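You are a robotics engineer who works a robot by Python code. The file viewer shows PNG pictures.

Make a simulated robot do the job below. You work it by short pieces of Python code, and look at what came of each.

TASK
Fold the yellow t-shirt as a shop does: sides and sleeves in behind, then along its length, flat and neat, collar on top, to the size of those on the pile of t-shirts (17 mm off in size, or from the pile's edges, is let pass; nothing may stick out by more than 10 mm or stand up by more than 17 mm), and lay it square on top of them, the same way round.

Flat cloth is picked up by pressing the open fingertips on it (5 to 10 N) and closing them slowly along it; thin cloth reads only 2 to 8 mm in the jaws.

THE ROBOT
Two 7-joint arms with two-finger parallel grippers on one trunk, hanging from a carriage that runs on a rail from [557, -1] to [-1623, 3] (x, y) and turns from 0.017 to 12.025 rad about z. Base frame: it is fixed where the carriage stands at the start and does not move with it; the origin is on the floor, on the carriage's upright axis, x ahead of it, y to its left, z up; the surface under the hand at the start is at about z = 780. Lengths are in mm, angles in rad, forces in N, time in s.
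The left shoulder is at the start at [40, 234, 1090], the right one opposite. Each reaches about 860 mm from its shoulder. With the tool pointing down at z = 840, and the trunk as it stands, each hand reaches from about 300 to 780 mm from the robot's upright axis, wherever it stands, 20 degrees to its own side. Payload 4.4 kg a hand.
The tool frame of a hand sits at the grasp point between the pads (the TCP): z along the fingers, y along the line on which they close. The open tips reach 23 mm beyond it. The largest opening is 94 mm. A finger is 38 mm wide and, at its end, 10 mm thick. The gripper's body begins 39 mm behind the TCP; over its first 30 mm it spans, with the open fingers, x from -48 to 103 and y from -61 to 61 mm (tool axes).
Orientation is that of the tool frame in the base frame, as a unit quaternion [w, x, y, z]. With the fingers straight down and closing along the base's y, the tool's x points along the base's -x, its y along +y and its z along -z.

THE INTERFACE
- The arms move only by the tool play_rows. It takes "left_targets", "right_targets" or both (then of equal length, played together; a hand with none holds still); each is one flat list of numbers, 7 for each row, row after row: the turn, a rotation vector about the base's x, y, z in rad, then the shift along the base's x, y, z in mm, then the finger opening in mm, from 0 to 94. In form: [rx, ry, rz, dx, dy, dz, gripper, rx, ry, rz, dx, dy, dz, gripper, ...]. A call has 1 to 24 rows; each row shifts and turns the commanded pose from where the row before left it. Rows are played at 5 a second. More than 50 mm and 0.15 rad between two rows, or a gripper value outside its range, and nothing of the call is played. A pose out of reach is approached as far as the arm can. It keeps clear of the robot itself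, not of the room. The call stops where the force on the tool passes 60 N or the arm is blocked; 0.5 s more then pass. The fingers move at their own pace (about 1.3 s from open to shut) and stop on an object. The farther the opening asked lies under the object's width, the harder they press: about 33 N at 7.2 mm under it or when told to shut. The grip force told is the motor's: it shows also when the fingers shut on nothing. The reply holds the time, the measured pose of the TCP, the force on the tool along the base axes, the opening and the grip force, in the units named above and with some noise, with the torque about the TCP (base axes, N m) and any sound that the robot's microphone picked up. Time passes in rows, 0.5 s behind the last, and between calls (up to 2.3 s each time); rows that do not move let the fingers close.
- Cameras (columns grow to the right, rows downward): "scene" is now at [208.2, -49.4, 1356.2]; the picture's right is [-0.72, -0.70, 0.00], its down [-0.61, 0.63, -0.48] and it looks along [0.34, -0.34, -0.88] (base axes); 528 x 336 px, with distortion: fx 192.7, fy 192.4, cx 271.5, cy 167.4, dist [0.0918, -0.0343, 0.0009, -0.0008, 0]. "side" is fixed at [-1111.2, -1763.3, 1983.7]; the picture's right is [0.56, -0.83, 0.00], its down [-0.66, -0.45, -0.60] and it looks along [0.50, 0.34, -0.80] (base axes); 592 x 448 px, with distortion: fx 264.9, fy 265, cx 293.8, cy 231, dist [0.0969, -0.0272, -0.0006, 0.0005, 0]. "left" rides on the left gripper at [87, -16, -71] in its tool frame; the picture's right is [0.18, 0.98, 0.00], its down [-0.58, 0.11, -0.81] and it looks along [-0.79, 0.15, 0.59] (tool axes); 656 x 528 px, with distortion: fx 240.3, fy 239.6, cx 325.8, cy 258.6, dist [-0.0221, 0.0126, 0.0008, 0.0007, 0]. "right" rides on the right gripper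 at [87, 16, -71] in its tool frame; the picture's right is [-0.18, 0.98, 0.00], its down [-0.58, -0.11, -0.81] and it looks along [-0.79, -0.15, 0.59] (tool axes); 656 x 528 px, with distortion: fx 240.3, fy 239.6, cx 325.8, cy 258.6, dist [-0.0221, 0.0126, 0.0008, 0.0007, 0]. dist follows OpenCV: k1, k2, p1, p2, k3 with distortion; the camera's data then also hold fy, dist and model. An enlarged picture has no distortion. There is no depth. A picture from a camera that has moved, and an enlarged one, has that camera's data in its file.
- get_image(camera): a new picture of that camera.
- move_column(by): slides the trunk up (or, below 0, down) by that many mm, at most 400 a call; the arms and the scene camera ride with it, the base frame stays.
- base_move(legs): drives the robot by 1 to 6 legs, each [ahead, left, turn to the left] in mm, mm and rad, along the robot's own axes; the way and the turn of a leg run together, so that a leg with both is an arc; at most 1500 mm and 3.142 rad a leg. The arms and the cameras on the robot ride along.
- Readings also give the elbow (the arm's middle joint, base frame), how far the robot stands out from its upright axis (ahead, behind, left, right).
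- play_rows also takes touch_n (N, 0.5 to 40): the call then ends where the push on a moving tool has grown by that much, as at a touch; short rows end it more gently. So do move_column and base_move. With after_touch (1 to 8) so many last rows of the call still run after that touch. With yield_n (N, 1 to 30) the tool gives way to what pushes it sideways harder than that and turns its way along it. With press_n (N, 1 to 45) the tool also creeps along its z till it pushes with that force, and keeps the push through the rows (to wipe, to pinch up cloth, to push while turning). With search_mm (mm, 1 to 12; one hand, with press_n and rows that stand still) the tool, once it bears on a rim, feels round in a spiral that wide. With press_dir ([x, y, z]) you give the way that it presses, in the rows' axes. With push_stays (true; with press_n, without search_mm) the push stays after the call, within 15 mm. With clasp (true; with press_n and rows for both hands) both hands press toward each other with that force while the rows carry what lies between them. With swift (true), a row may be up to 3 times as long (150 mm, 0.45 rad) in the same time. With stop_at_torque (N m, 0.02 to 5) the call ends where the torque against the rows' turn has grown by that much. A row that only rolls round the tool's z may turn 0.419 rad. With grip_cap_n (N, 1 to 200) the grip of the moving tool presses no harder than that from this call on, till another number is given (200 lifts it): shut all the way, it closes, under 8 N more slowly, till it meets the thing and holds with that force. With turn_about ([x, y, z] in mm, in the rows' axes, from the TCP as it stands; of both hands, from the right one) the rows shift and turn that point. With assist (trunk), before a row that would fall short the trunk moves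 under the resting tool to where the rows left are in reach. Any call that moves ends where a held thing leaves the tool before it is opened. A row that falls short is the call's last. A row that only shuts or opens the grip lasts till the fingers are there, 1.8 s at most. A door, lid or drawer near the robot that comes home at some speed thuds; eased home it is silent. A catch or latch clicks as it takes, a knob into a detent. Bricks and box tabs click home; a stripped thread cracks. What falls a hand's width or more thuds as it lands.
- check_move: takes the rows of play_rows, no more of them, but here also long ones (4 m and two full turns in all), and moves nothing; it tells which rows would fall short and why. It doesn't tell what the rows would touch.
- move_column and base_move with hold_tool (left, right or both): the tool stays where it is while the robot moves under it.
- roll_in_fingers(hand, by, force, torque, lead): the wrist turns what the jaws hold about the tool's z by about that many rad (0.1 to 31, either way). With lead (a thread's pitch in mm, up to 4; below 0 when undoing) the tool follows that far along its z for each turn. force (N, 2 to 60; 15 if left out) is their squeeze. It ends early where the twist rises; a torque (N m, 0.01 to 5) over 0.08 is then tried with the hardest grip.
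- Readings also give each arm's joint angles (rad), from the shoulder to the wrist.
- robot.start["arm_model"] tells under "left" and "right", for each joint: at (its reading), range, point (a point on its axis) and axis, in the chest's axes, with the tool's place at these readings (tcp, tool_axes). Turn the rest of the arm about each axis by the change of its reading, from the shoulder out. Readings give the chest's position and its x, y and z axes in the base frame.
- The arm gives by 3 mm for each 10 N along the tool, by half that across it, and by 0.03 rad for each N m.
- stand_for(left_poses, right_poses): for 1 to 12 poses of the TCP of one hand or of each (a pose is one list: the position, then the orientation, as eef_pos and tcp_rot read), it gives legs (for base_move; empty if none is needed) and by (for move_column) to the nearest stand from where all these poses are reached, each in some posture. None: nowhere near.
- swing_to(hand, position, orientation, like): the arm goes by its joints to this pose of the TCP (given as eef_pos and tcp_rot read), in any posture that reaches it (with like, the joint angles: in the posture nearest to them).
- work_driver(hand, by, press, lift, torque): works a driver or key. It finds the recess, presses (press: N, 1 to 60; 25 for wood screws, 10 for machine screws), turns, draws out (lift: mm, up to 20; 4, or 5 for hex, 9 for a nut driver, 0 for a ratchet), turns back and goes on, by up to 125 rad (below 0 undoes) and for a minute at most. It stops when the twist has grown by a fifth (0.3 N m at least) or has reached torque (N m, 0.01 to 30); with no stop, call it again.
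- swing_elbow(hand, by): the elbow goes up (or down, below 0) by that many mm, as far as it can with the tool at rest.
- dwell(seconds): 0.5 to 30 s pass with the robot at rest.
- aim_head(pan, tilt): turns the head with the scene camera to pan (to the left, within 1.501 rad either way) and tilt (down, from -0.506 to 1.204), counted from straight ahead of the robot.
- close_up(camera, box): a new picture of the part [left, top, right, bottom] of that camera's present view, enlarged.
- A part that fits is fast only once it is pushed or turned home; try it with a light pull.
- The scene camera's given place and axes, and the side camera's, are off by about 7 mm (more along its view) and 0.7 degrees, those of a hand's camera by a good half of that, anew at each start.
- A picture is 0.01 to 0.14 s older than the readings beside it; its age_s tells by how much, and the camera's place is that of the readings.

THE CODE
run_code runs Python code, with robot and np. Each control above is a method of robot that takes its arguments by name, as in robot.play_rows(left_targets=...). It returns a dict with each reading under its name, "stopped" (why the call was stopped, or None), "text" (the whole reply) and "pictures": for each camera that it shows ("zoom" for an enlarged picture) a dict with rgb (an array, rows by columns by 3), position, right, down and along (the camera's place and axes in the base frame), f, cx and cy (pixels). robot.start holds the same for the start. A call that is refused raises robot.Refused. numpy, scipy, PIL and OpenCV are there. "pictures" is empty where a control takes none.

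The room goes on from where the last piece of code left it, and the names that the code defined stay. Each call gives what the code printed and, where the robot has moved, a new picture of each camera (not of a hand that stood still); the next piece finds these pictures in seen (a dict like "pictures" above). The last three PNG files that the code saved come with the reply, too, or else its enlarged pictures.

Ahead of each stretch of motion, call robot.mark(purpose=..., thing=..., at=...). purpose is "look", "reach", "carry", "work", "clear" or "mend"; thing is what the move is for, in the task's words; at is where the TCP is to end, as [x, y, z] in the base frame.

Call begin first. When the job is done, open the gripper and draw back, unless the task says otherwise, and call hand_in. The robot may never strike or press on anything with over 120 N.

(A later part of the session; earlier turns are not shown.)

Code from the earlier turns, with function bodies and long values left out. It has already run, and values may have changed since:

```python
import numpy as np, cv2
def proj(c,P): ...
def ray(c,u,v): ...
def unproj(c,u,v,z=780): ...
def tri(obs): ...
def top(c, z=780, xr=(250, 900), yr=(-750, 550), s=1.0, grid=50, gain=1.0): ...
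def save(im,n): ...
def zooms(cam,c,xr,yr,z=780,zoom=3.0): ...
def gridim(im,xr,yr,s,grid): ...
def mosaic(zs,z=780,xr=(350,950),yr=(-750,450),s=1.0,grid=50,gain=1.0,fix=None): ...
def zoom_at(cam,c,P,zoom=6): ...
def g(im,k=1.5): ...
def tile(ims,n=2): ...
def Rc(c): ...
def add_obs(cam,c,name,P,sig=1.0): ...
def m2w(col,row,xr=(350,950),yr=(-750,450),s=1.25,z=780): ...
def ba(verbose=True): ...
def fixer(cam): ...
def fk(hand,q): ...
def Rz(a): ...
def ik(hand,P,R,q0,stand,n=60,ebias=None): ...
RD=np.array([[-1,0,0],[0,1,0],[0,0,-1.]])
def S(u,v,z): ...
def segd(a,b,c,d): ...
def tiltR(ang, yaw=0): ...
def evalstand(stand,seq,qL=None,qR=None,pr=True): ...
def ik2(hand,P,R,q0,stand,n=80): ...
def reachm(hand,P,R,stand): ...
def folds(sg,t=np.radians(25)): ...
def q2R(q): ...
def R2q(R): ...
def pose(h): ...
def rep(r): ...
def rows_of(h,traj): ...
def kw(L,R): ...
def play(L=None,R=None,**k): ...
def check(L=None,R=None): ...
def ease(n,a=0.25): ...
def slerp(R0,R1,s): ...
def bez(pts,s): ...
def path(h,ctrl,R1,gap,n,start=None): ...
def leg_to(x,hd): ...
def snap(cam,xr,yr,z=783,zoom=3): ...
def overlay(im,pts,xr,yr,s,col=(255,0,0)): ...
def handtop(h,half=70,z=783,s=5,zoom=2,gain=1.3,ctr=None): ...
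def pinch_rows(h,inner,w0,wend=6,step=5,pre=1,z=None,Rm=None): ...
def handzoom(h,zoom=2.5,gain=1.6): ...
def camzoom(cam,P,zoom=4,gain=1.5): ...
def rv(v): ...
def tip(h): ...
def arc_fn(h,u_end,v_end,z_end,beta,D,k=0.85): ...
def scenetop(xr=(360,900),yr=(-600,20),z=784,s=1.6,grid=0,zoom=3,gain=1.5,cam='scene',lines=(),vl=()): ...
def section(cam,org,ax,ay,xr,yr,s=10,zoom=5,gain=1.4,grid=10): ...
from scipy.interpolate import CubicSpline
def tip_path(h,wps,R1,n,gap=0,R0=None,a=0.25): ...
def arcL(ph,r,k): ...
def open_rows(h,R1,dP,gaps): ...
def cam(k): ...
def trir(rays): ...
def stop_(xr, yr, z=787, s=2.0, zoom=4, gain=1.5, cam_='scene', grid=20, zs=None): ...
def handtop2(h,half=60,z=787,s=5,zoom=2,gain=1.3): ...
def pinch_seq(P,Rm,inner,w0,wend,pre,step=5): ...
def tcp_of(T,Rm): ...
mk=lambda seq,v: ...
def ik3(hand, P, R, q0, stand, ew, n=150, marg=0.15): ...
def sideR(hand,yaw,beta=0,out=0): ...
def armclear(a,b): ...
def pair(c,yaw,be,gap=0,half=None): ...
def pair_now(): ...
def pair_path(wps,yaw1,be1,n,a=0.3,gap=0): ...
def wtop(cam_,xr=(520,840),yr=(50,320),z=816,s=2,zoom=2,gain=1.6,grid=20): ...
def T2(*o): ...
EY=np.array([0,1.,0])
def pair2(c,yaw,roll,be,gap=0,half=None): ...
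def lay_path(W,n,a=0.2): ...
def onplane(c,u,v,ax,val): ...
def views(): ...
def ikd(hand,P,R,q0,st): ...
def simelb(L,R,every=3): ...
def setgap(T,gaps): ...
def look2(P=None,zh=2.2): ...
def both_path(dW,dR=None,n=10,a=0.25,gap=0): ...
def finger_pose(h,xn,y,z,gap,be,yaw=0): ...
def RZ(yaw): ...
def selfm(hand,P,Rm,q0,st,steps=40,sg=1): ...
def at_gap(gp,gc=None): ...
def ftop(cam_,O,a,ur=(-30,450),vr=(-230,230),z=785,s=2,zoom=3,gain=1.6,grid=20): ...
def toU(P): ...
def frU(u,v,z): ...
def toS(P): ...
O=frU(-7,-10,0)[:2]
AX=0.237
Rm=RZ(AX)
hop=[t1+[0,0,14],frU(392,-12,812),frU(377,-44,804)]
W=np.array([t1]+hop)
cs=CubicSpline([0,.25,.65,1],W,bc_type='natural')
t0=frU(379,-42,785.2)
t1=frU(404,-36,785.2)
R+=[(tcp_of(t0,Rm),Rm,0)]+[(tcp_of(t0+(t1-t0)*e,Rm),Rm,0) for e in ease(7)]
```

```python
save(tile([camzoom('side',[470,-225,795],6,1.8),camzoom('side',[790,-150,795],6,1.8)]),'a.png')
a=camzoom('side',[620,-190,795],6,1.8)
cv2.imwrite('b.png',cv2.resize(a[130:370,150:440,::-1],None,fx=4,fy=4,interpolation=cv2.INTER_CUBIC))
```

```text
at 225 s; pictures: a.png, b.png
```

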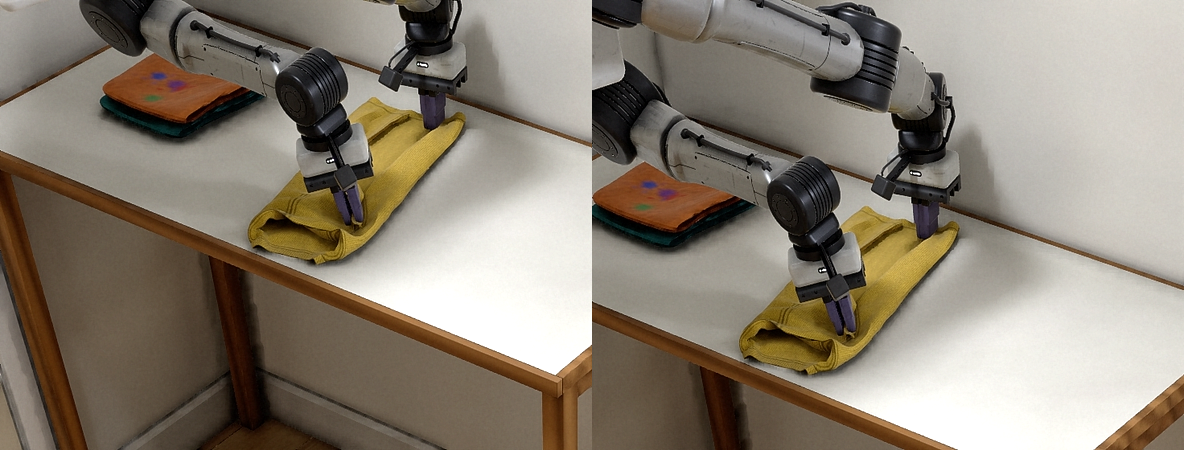

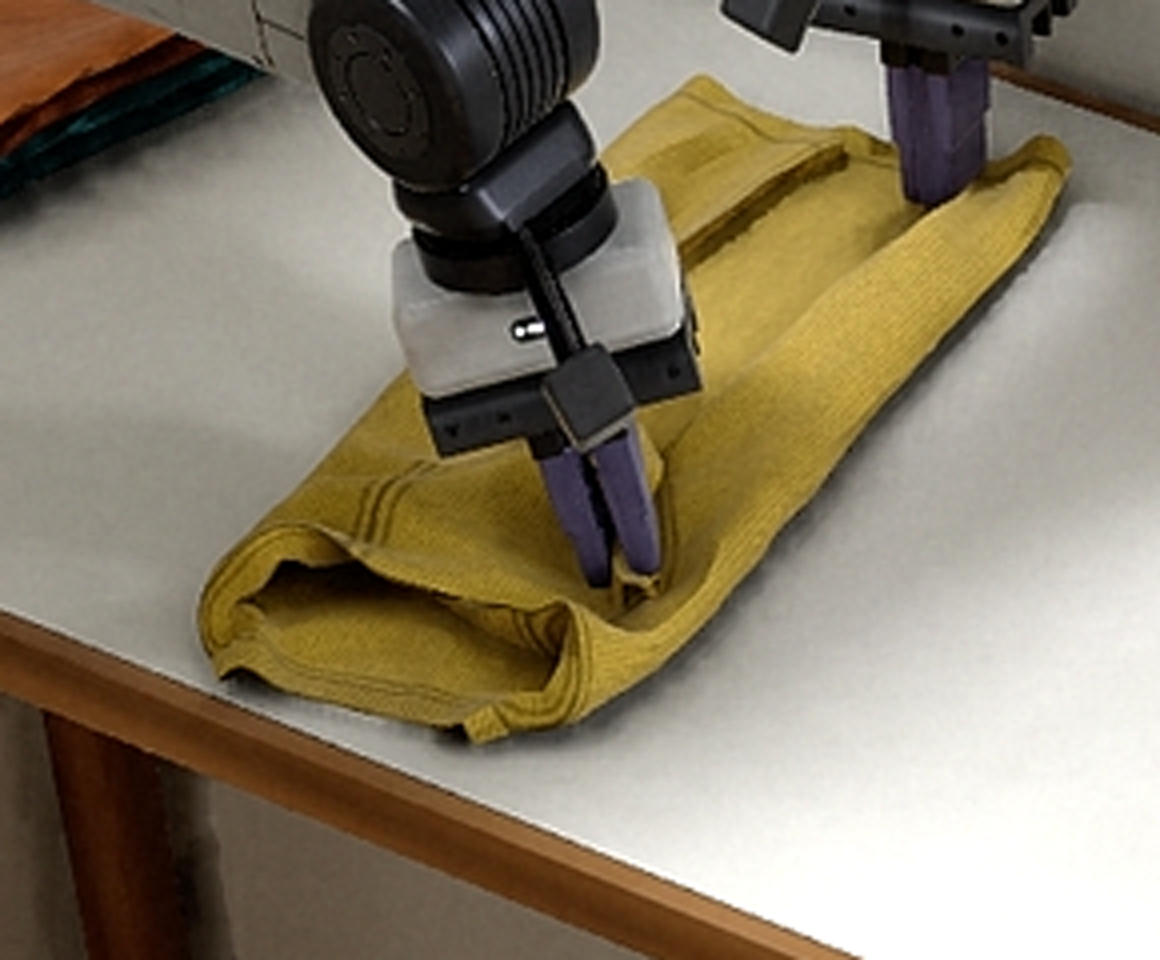

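```python
t0=tip('left'); Rr=Rz(0.72)@rv([-0.42,0,0])@RD; ya=Rz(0.72)@EY
# left: ease up, lean back and open, then go over its own fold
L=[]
for e,gp in[(0.35,0),(0.7,0),(1,14),(1,26),(1,36)]:
    Rm_=slerp(pose('left')[1],Rr,e); L.append((tcp_of(t0+np.array([0,0,10])*e+ya*0,Rm_),Rm_,gp))
tl=t0+[0,0,10]
RLs=sideR('left',AX); RRs=sideR('right',AX)
W=np.array([tl,tl+ya*14+[0,0,22],frU(85,30,846),frU(63,72,838)]); cs=CubicSpline([0,.22,.62,1],W,bc_type='natural')
for e in ease(19): Rm_=slerp(Rr,RLs,e); L.append((tcp_of(cs(e),Rm_),Rm_,46))
R=tip_path('right',[tip('right')+[-3,-6,25],frU(260,-130,860),frU(120,-115,852),frU(63,-78,838)],RRs,24,gap=46)
R=setgap(R,[0,0,0,10,20,30,40,46])
check(L,R); simelb(L,R,4)
```

```text
left_targets 24 max step 11.5 0.139
right_targets 24 max step 31.4 0.083
every row is in reach
3 0 0 [504. 132. 987.] [ 559. -310. 1143.] [ 0.46 -0.04 -1.43  1.49  0.14 -1.31  2.44] [ 1.1   0.06 -1.76  0.79  1.36 -1.09  0.2 ]
7 0 0 [521. 134. 995.] [ 540. -402. 1173.] [ 0.51 -0.02 -1.47  1.53  0.22 -1.32  2.3 ] [ 1.18  0.31 -1.8   1.18  1.33 -1.12  0.03]
11 0 0 [ 568.  143. 1022.] [ 476. -502. 1206.] [ 0.66  0.03 -1.58  1.65  0.47 -1.35  1.9 ] [ 1.24  0.63 -1.88  1.61  1.25 -1.09 -0.18]
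15 0 0 [ 608.  149. 1053.] [ 422. -547. 1216.] [ 0.8   0.07 -1.72  1.77  0.68 -1.39  1.5 ] [ 1.24  0.82 -1.99  1.91  1.08 -1.05 -0.33]
19 0 0 [ 629.  131. 1081.] [ 403. -555. 1210.] [ 0.91  0.04 -1.86  1.8   0.83 -1.41  1.09] [ 1.2   0.86 -2.09  2.07  0.89 -1.04 -0.45]
23 0 0 [ 633.  116. 1093.] [ 401. -554. 1204.] [ 0.95  0.   -1.94  1.8   0.88 -1.42  0.89] [ 1.19  0.86 -2.14  2.12  0.81 -1.05 -0.5 ]
at 225 s; pictures: scene, side
```

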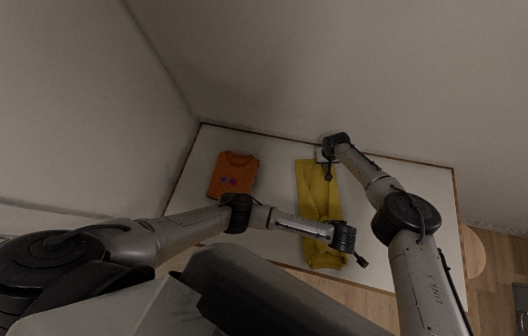

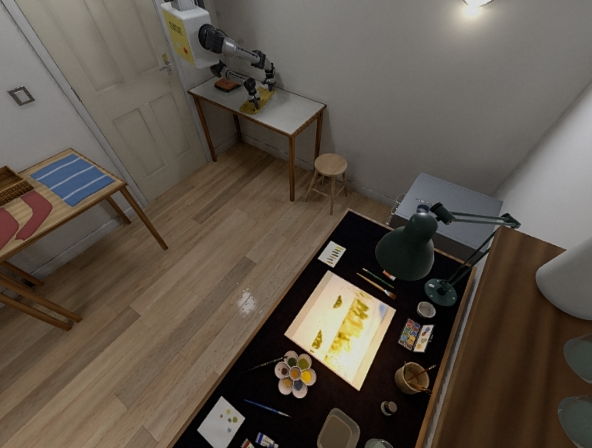

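```python
robot.mark(purpose='mend',thing='yellow t-shirt: let go, reach the shoulder folds',at=list(frU(63,72,861)))
r=play(L,R)
save(ftop('scene',O,AX,ur=(-40,440),vr=(-200,200),z=790),'a.png')
a=camzoom('side',[540,-200,795],6,1.8)
save(tile([handzoom('left',1.0,1.8),handzoom('right',1.0,1.3),cv2.resize(a[110:350,150:440],None,fx=2.2,fy=2.2,interpolation=cv2.INTER_CUBIC)]),'b.png')
```

```text
t 230.6 stopped None base [255.1, 0.9, -0.249] chest [253.8, -0.5, 1319.0]
  left [ 459.5 -152.   857.2] S [ 63.   72.5 857.2] F [-1.6, -1.0, 0.3] gap 46.1 grip 0.1 elb [632.0, 117.0, 1091.0] q [ 0.95  0.   -1.94  1.79  0.87 -1.41  0.89]
  right [ 494.2 -297.7  860.3] S [ 62.6 -77.3 860.3] F [-0.2, -1.8, 1.4] gap 45.7 grip 0.0 elb [403.0, -554.0, 1205.0] q [ 1.19  0.85 -2.15  2.12  0.81 -1.03 -0.49]
at 231 s; pictures: scene, right, left, side, a.png, b.png
```

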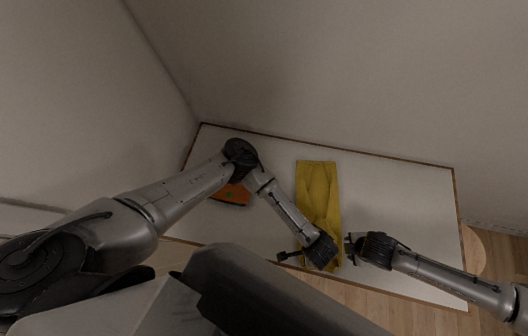

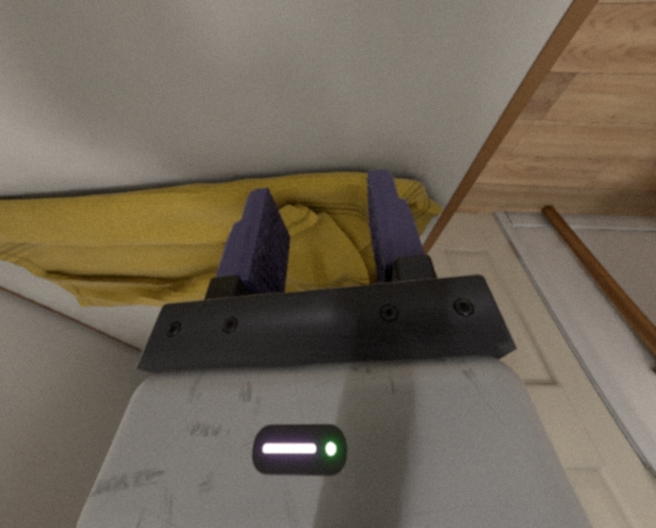

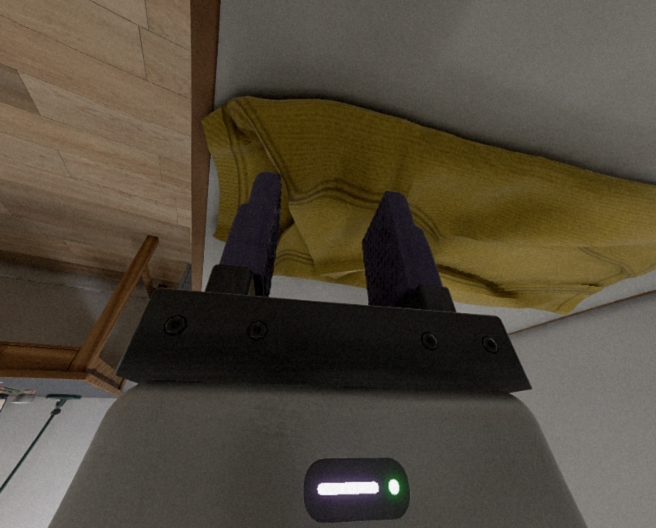

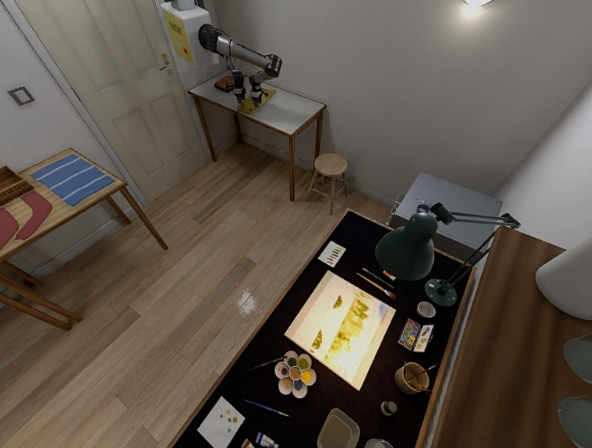

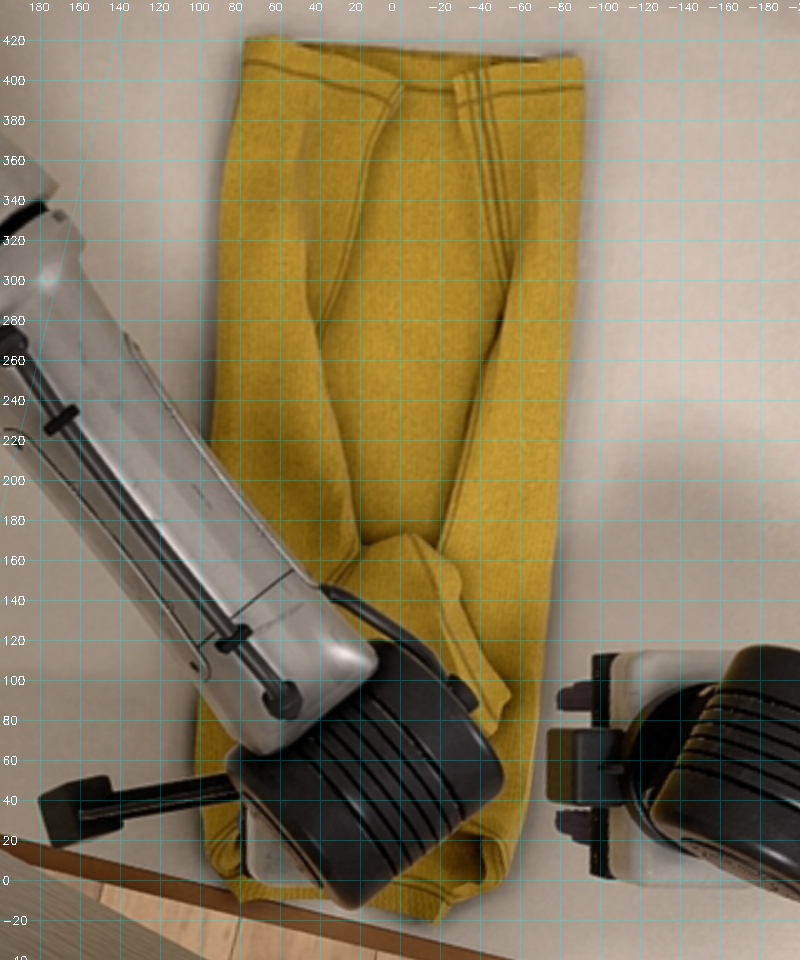

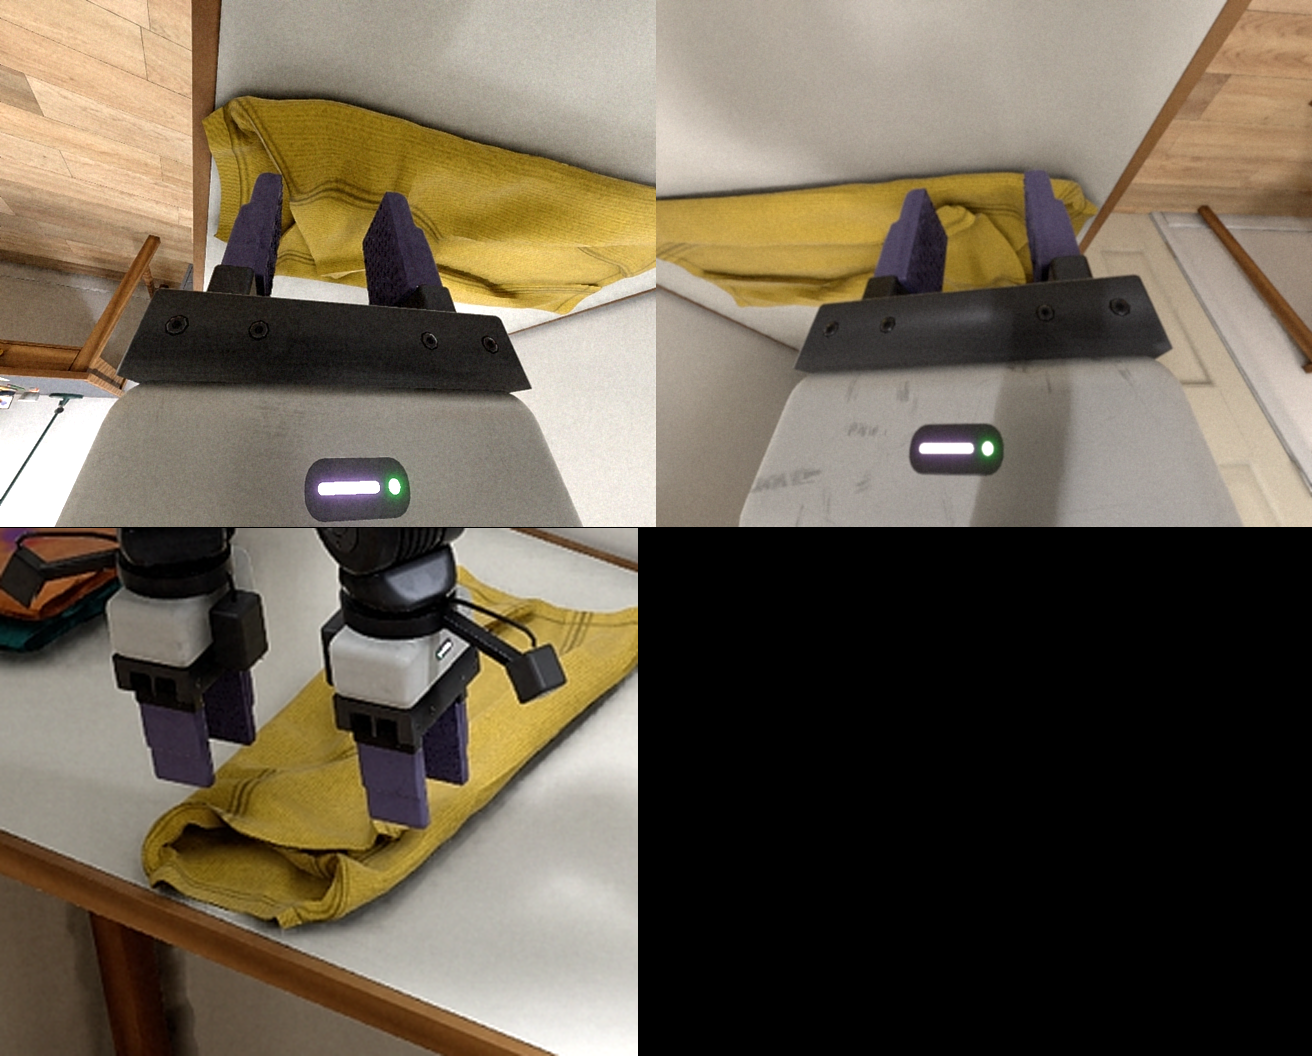

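```python
O=frU(-15,24,0)[:2]; AX=0.165
print(O,toU(tip('left')),toU(tip('right')))
save(ftop('scene',O,AX,ur=(-30,450),vr=(-170,170),z=792),'a.png')
save(tile([ftop('left',O,AX,ur=(-20,260),vr=(-110,110),z=790,s=2.6,zoom=2,gain=1.7),ftop('right',O,AX,ur=(-20,260),vr=(-110,110),z=790,s=2.6,zoom=2,gain=1.4)]),'b.png')
```

```text
[ 395.0227808 -217.4322206] [74.3799115  53.91901979] [ 84.74818624 -95.37495391]
at 231 s; pictures: a.png, b.png
```

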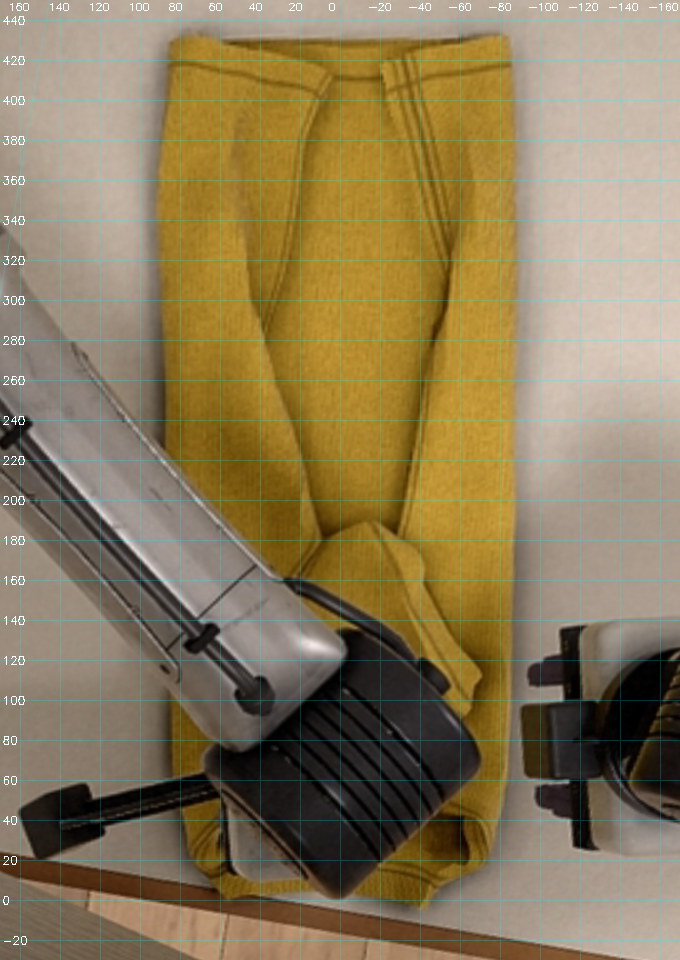

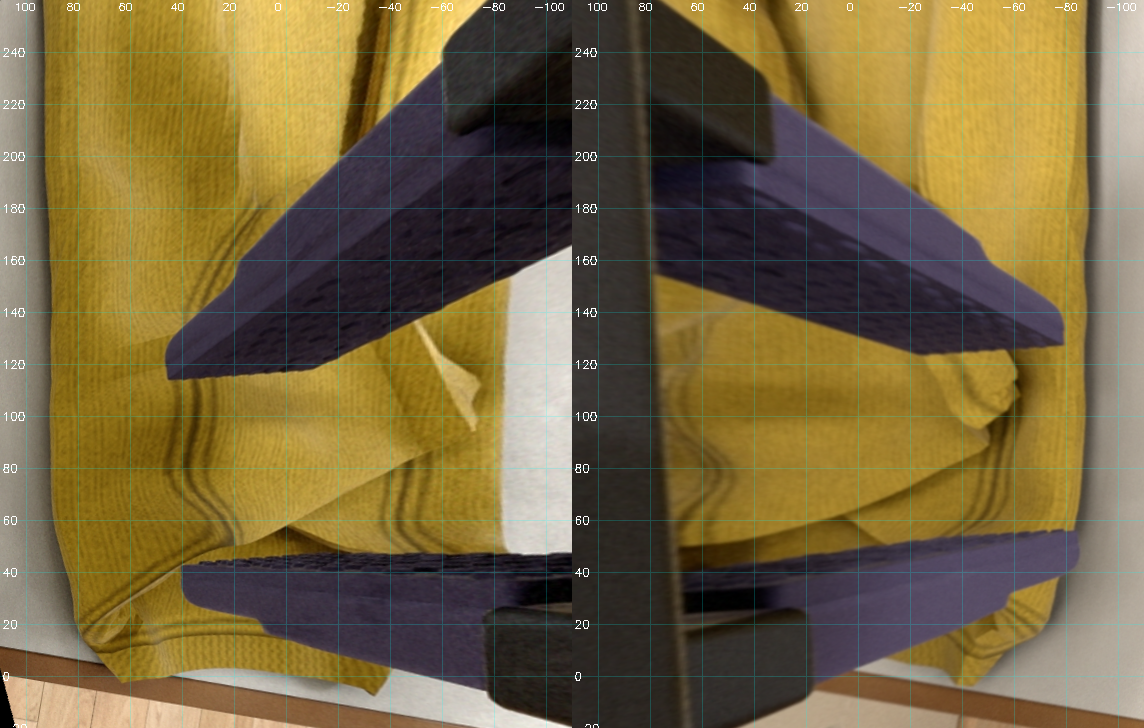

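```python
RLs=sideR('left',AX); RRs=sideR('right',AX)
def two(wps,n,gap,a=0.25,vl=68,vr=-68):
    return (tip_path('left',[frU(u,vl,z) for u,z in wps],RLs,n,gap=gap,a=a),tip_path('right',[frU(u,vr,z) for u,z in wps],RRs,n,gap=gap,a=a))
L,R=two([(73,820),(73,786)],10,46)
L+=[L[-1]]*2;R+=[R[-1]]*2
check(L,R)
robot.mark(purpose='work',thing='yellow t-shirt: press the side folds flat',at=list(frU(73,68,809)))
r=play(L,R)
a=camzoom('side',[500,-200,795],6,1.8)
save(tile([handzoom('left',1.3,1.8),handzoom('right',1.3,1.3),cv2.resize(a[110:350,150:440],None,fx=2.2,fy=2.2,interpolation=cv2.INTER_CUBIC)]),'b.png')
```

```text
left_targets 12 max step 8.2 0.009
right_targets 12 max step 9.3 0.009
every row is in reach
t 233.1 stopped None base [255.1, 0.9, -0.249] chest [254.0, -0.5, 1319.5]
  left [ 456.1 -138.9  809.6] S [ 73.1  67.4 809.6] F [1.3, 0.1, 3.1] gap 46.1 grip 0.4 elb [620.0, 125.0, 1073.0] q [ 0.89  0.02 -2.01  1.71  0.81 -1.32  0.79]
  right [ 479.2 -272.7  810. ] S [ 74.  -68.3 810. ] F [-1.5, 0.1, 3.4] gap 45.7 grip 0.0 elb [412.0, -530.0, 1163.0] q [ 1.06  0.76 -2.14  2.02  0.7  -1.02 -0.35]
at 233 s; pictures: scene, right, left, side, b.png
```

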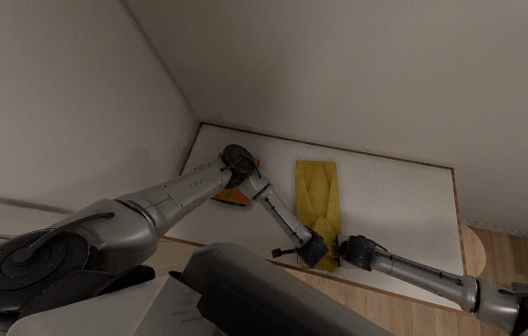

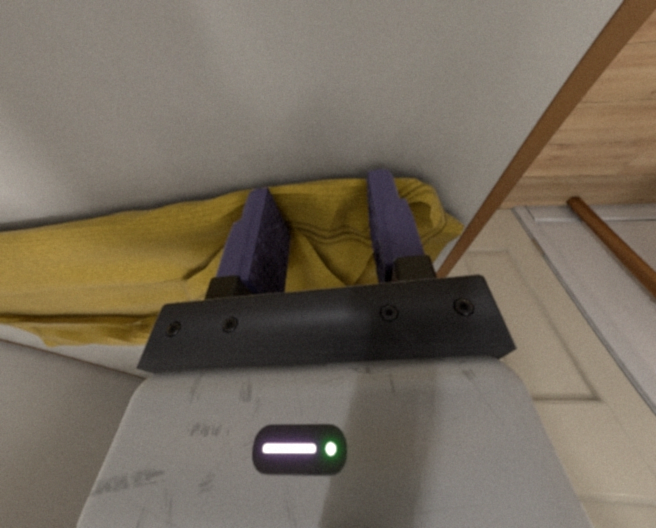

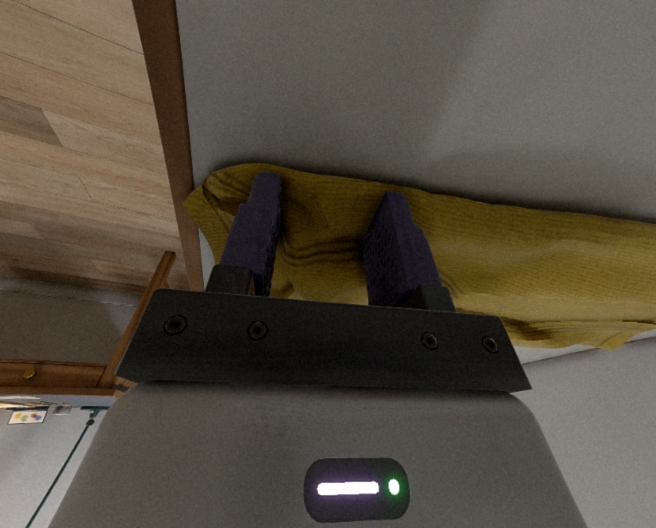

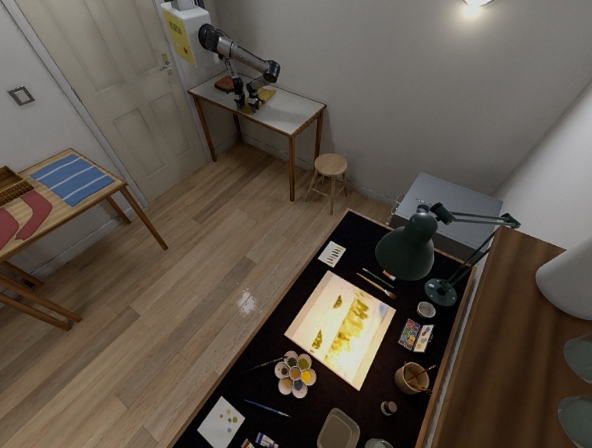

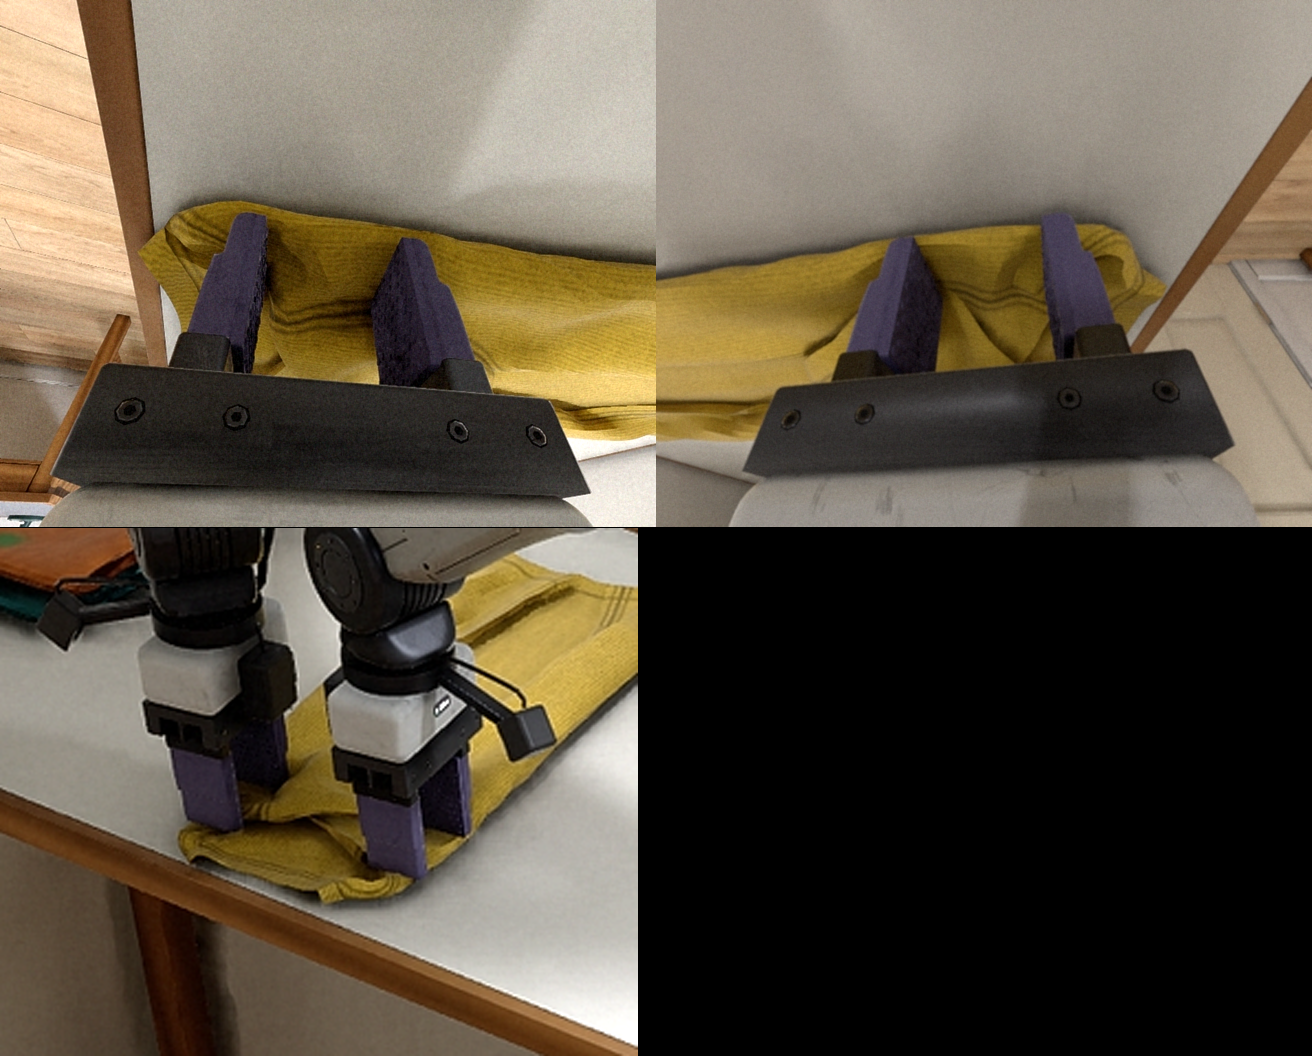

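```python
L,R=two([(73,783.5)],2,46); L+=[L[-1]]*2;R+=[R[-1]]*2
def hop(u0,z0,u1,z1,n,gap,vl0=68,vl1=74,vr0=-68,vr1=-72,zt=822):
    out=[]
    for Rm_,v0,v1 in((RLs,vl0,vl1),(RRs,vr0,vr1)):
        rows=[]
        for e in ease(n,0.2):
            P=bez([frU(u0,v0,z0),frU(u0,v0,zt+10),frU(u1,v1,zt+10),frU(u1,v1,z1)],e); rows.append((tcp_of(P,Rm_),Rm_,gap))
        out.append(rows)
    return out
a,b=hop(73,783.5,185,822,9,46,zt=820); L+=a;R+=b
robot.mark(purpose='work',thing='yellow t-shirt: press the side folds flat',at=list(frU(185,74,845)))
r=play(L,R)
save(ftop('scene',O,AX,ur=(-30,450),vr=(-170,170),z=790),'a.png')
a=camzoom('side',[500,-200,795],6,1.8)
save(tile([handzoom('left',1.0,1.8),handzoom('right',1.0,1.3),cv2.resize(a[110:350,150:440],None,fx=2.2,fy=2.2,interpolation=cv2.INTER_CUBIC)]),'b.png')
```

```text
t 236.2 stopped None base [255.1, 0.9, -0.249] chest [253.9, -0.5, 1318.1]
  left [ 565.  -113.4  844.1] S [184.8  74.7 844.1] F [-0.8, -0.1, -0.7] gap 46.1 grip 0.1 elb [668.0, 175.0, 1122.0] q [ 1.05  0.18 -1.93  1.73  0.96 -1.26  0.59]
  right [ 589.2 -258.1  843.5] S [184.9 -72.  843.5] F [-1.1, 0.1, 1.8] gap 45.7 grip 0.1 elb [471.0, -500.0, 1190.0] q [ 1.21  0.62 -2.07  1.85  1.02 -1.02 -0.52]
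at 236 s; pictures: scene, right, left, side, a.png, b.png
```

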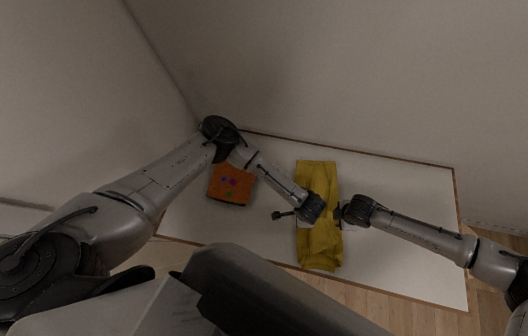

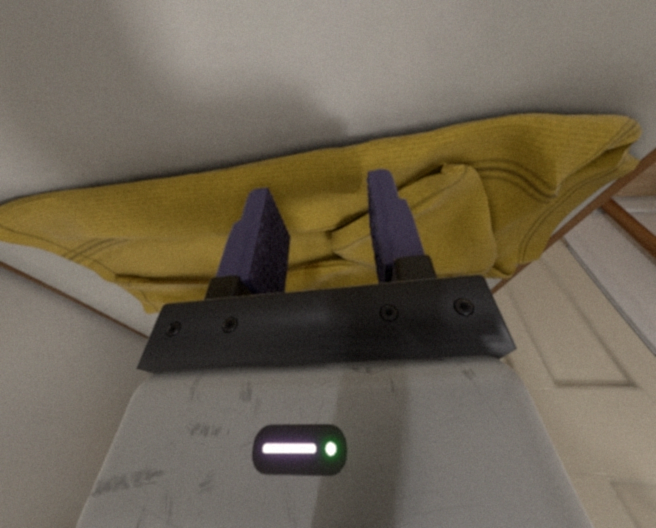

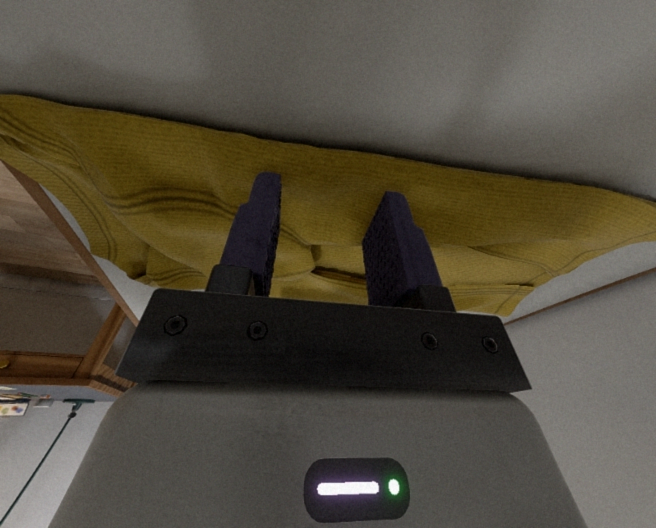

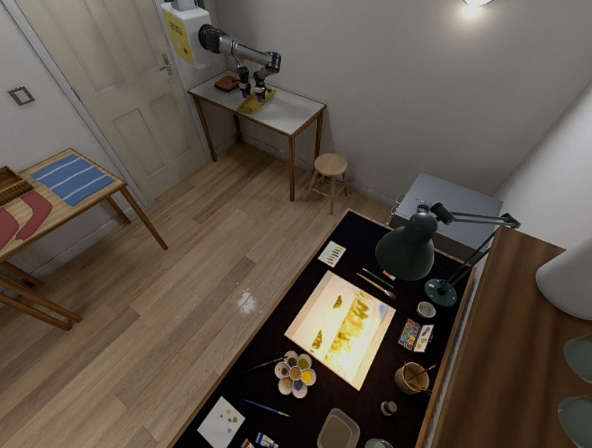

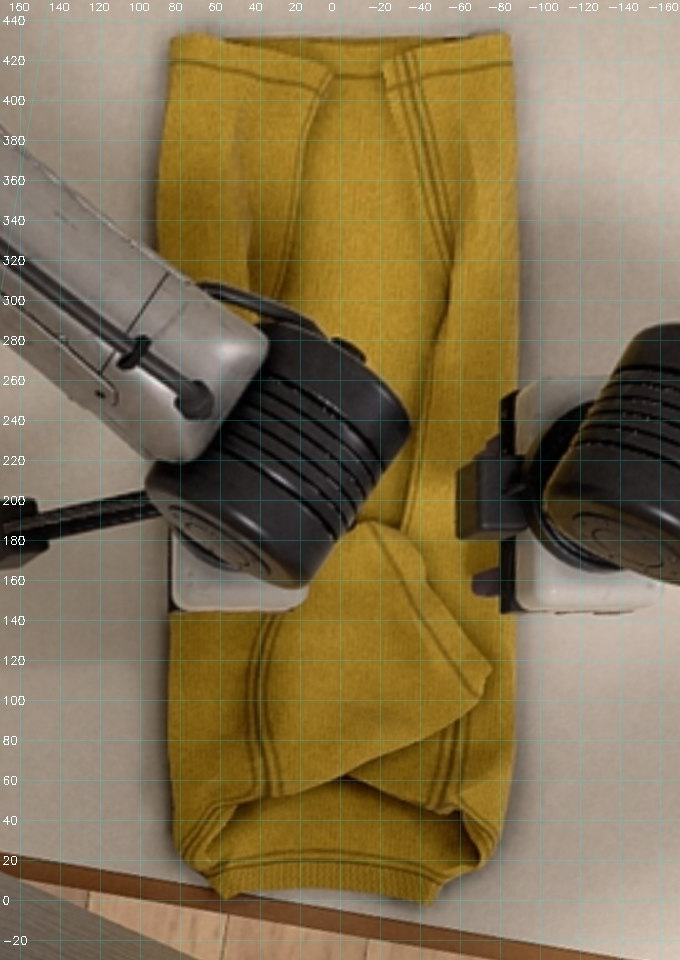

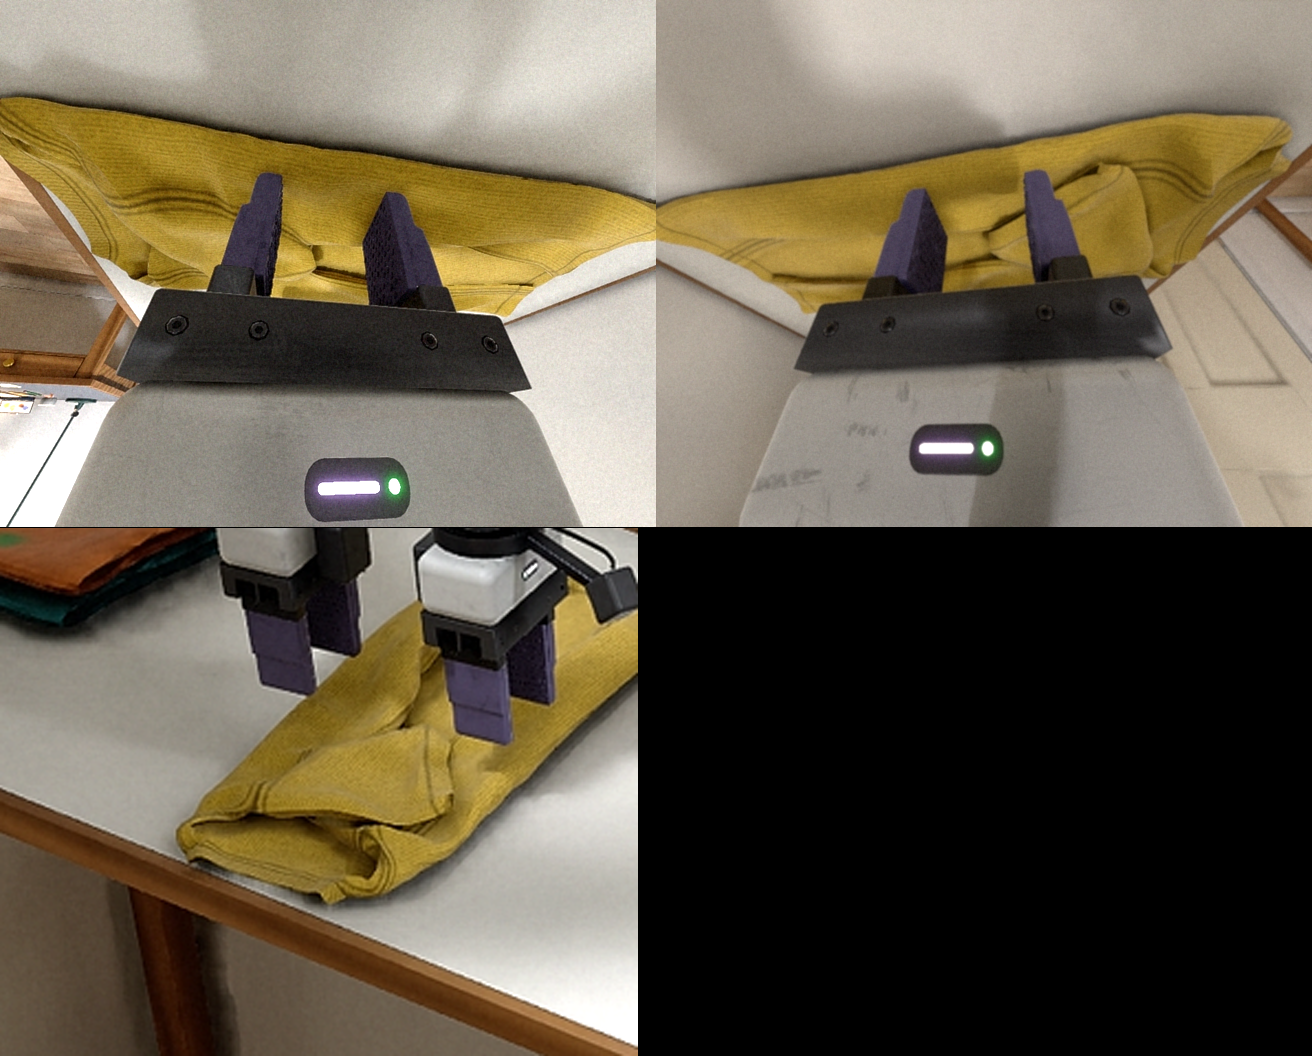

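```python
cl=cam('left');cr=cam('right');print(toU(cl['position']),cl['position'][2],toU(cr['position']),cr['position'][2])
save(tile([ftop('left',O,AX,ur=(-30,480),vr=(-200,110),z=780,s=1.8,zoom=2,gain=1.7),ftop('right',O,AX,ur=(-30,480),vr=(-110,200),z=780,s=1.8,zoom=2,gain=1.4)]),'b.png')
```

```text
[164.32654496 159.78288974] 912.1502960102212 [ 168.61704258 -158.5730882 ] 917.3212930296205
at 236 s; pictures: b.png
```

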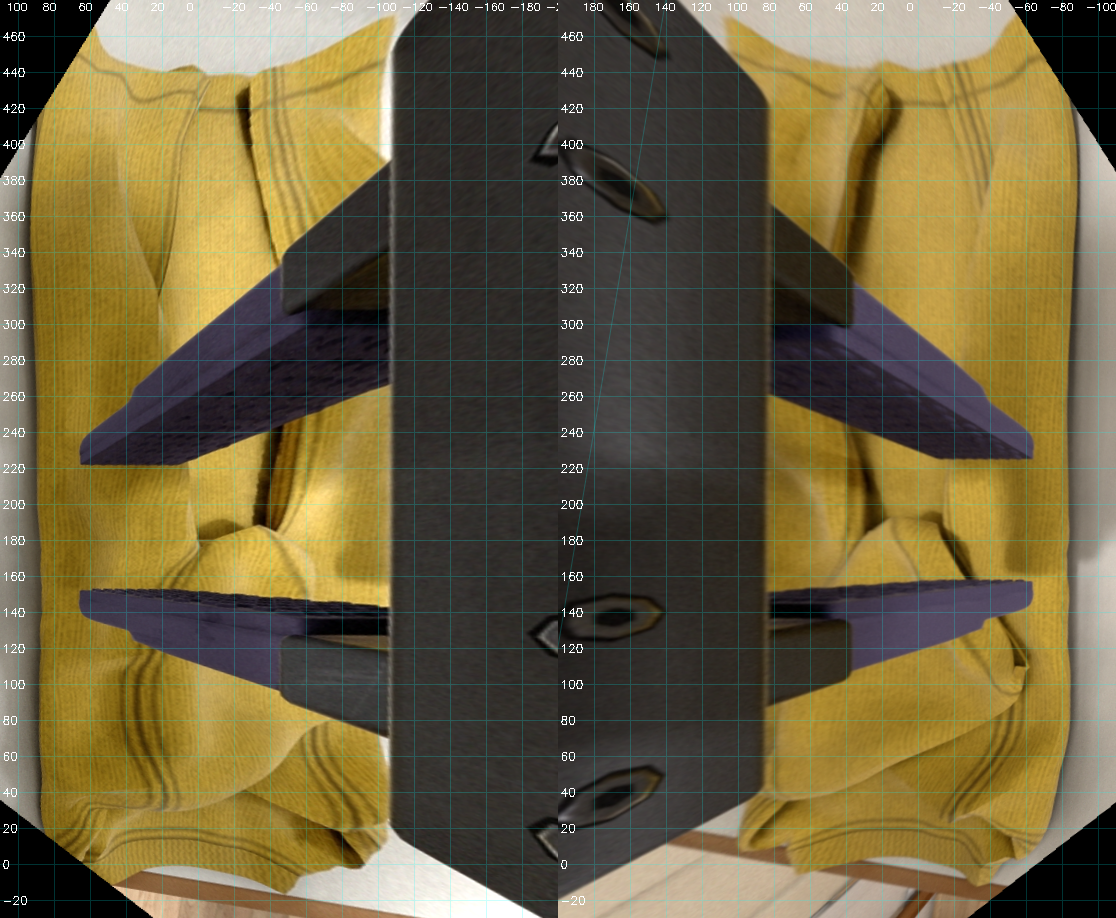

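```python
L,R=two([(185,783.8)],5,46,vl=76,vr=-75); L+=[L[-1]]*2;R+=[R[-1]]*2
a,b=hop(185,783.8,297,783.5,12,46,76,77,-75,-76,zt=818); L+=a+[a[-1]]*2;R+=b+[b[-1]]*2
check(L,R); simelb(L,R,7)
robot.mark(purpose='work',thing='yellow t-shirt: press the side folds flat',at=list(frU(297,77,807)))
r=play(L,R)
RL2=sideR('left',AX,-0.1); RR2=sideR('right',AX,-0.1)
L=tip_path('left',[frU(305,76,808),frU(360,72,826),frU(416,66,815)],RL2,10,gap=42)
R=tip_path('right',[frU(305,-75,808),frU(360,-72,826),frU(416,-67,815)],RR2,10,gap=42)
check(L,R); simelb(L,R,5)
```

```text
left_targets 21 max step 16.6 0.001
right_targets 21 max step 16.6 0.001
every row is in reach
6 0 0 [ 656.  171. 1104.] [ 470. -490. 1170.] [ 0.99  0.16 -1.96  1.63  0.92 -1.2   0.56] [ 1.15  0.59 -2.08  1.75  0.99 -0.96 -0.55]
13 0 0 [ 679.  194. 1138.] [ 503. -466. 1189.] [ 1.09  0.24 -1.91  1.61  1.05 -1.18  0.4 ] [ 1.22  0.5  -2.02  1.61  1.18 -0.99 -0.69]
20 0 0 [ 674.  192. 1128.] [ 519. -430. 1166.] [ 1.06  0.23 -1.91  1.44  1.08 -1.1   0.26] [ 1.17  0.39 -2.    1.37  1.26 -0.95 -0.82]
t 240.6 stopped None base [255.1, 0.9, -0.249] chest [254.0, -0.6, 1319.2]
  left [675.5 -92.7 807.8] S [297.2  77.  807.8] F [-1.4, 0.3, 1.3] gap 46.1 grip 0.1 elb [674.0, 192.0, 1130.0] q [ 1.06  0.23 -1.91  1.44  1.09 -1.1   0.26]
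  right [ 700.6 -242.6  808.7] S [297.3 -75.  808.7] F [-1.5, -2.1, 7.5] gap 45.5 grip 0.0 elb [518.0, -431.0, 1165.0] q [ 1.16  0.39 -1.99  1.37  1.24 -0.96 -0.81]
left_targets 10 max step 21.7 0.012
right_targets 10 max step 21.6 0.013
every row is in reach
4 0 0 [ 688.  202. 1155.] [ 539. -410. 1183.] [ 1.13  0.26 -1.85  1.4   1.24 -1.14  0.11] [ 1.22  0.33 -1.94  1.26  1.39 -1.07 -0.94]
9 0 0 [ 685.  178. 1152.] [ 567. -310. 1160.] [ 1.12  0.2  -1.78  1.06  1.41 -1.13 -0.24] [ 1.16  0.05 -1.86  0.69  1.56 -1.15 -1.29]
at 241 s; pictures: scene, right, left, side
```

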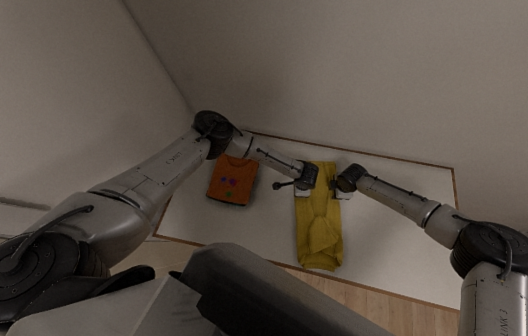

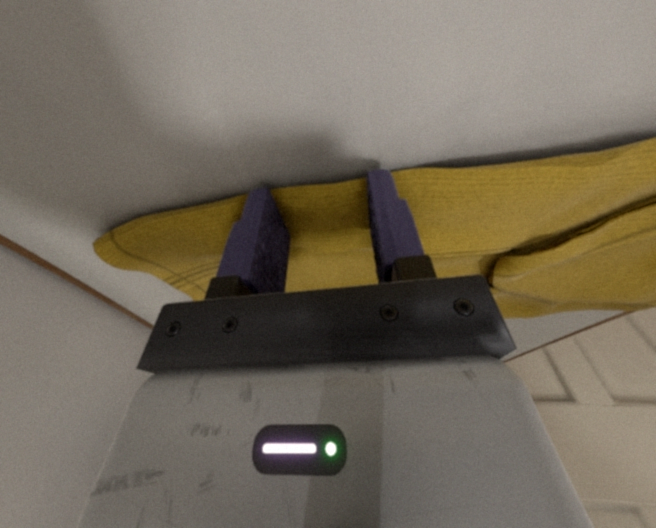

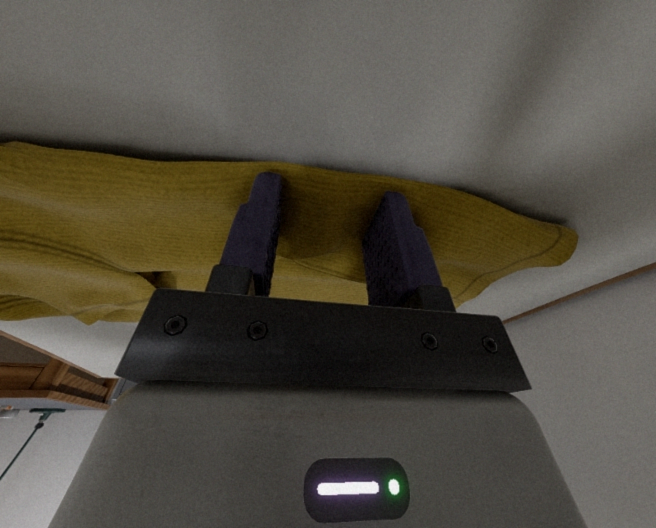

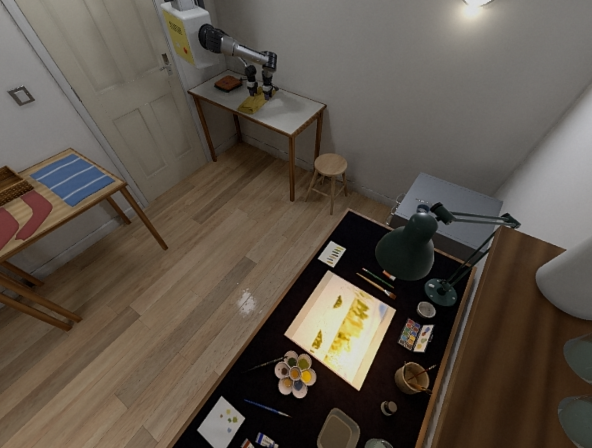

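```python
RL2=sideR('left',AX,-0.08); RR2=sideR('right',AX,-0.08)
L=tip_path('left',[frU(303,76,808),frU(360,72,826),frU(414,66,815)],RL2,10,gap=42)
R=tip_path('right',[frU(303,-75,808),frU(360,-72,826),frU(414,-67,815)],RR2,10,gap=42)
robot.mark(purpose='reach',thing='yellow t-shirt: hem corners',at=list(frU(414,66,838)))
r=play(L,R)
save(ftop('scene',O,AX,ur=(-30,450),vr=(-170,170),z=790),'a.png')
a=camzoom('side',[600,-190,795],6,1.8)
save(tile([handzoom('left',1.3,1.8),handzoom('right',1.3,1.3),cv2.resize(a[110:350,150:440],None,fx=2.2,fy=2.2,interpolation=cv2.INTER_CUBIC)]),'b.png')
save(tile([ftop('left',O,AX,ur=(280,480),vr=(-110,120),z=783,s=2.8,zoom=2,gain=1.7),ftop('right',O,AX,ur=(280,480),vr=(-120,110),z=783,s=2.8,zoom=2,gain=1.4)]),'c.png')
```

```text
t 243.1 stopped None base [255.1, 0.9, -0.249] chest [253.9, -0.5, 1319.4]
  left [793.4 -83.8 836.7] S [414.9  66.4 836.7] F [-0.2, -0.7, 1.1] gap 41.0 grip 0.1 elb [685.0, 180.0, 1151.0] q [ 1.12  0.21 -1.78  1.09  1.38 -1.13 -0.2 ]
  right [ 815.4 -215.8  836.1] S [414.9 -67.4 836.1] F [-1.9, 0.0, 1.3] gap 40.7 grip 0.0 elb [565.0, -319.0, 1159.0] q [ 1.15  0.07 -1.85  0.73  1.53 -1.14 -1.26]
at 243 s; pictures: scene, right, left, side, a.png, b.png, c.png
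```

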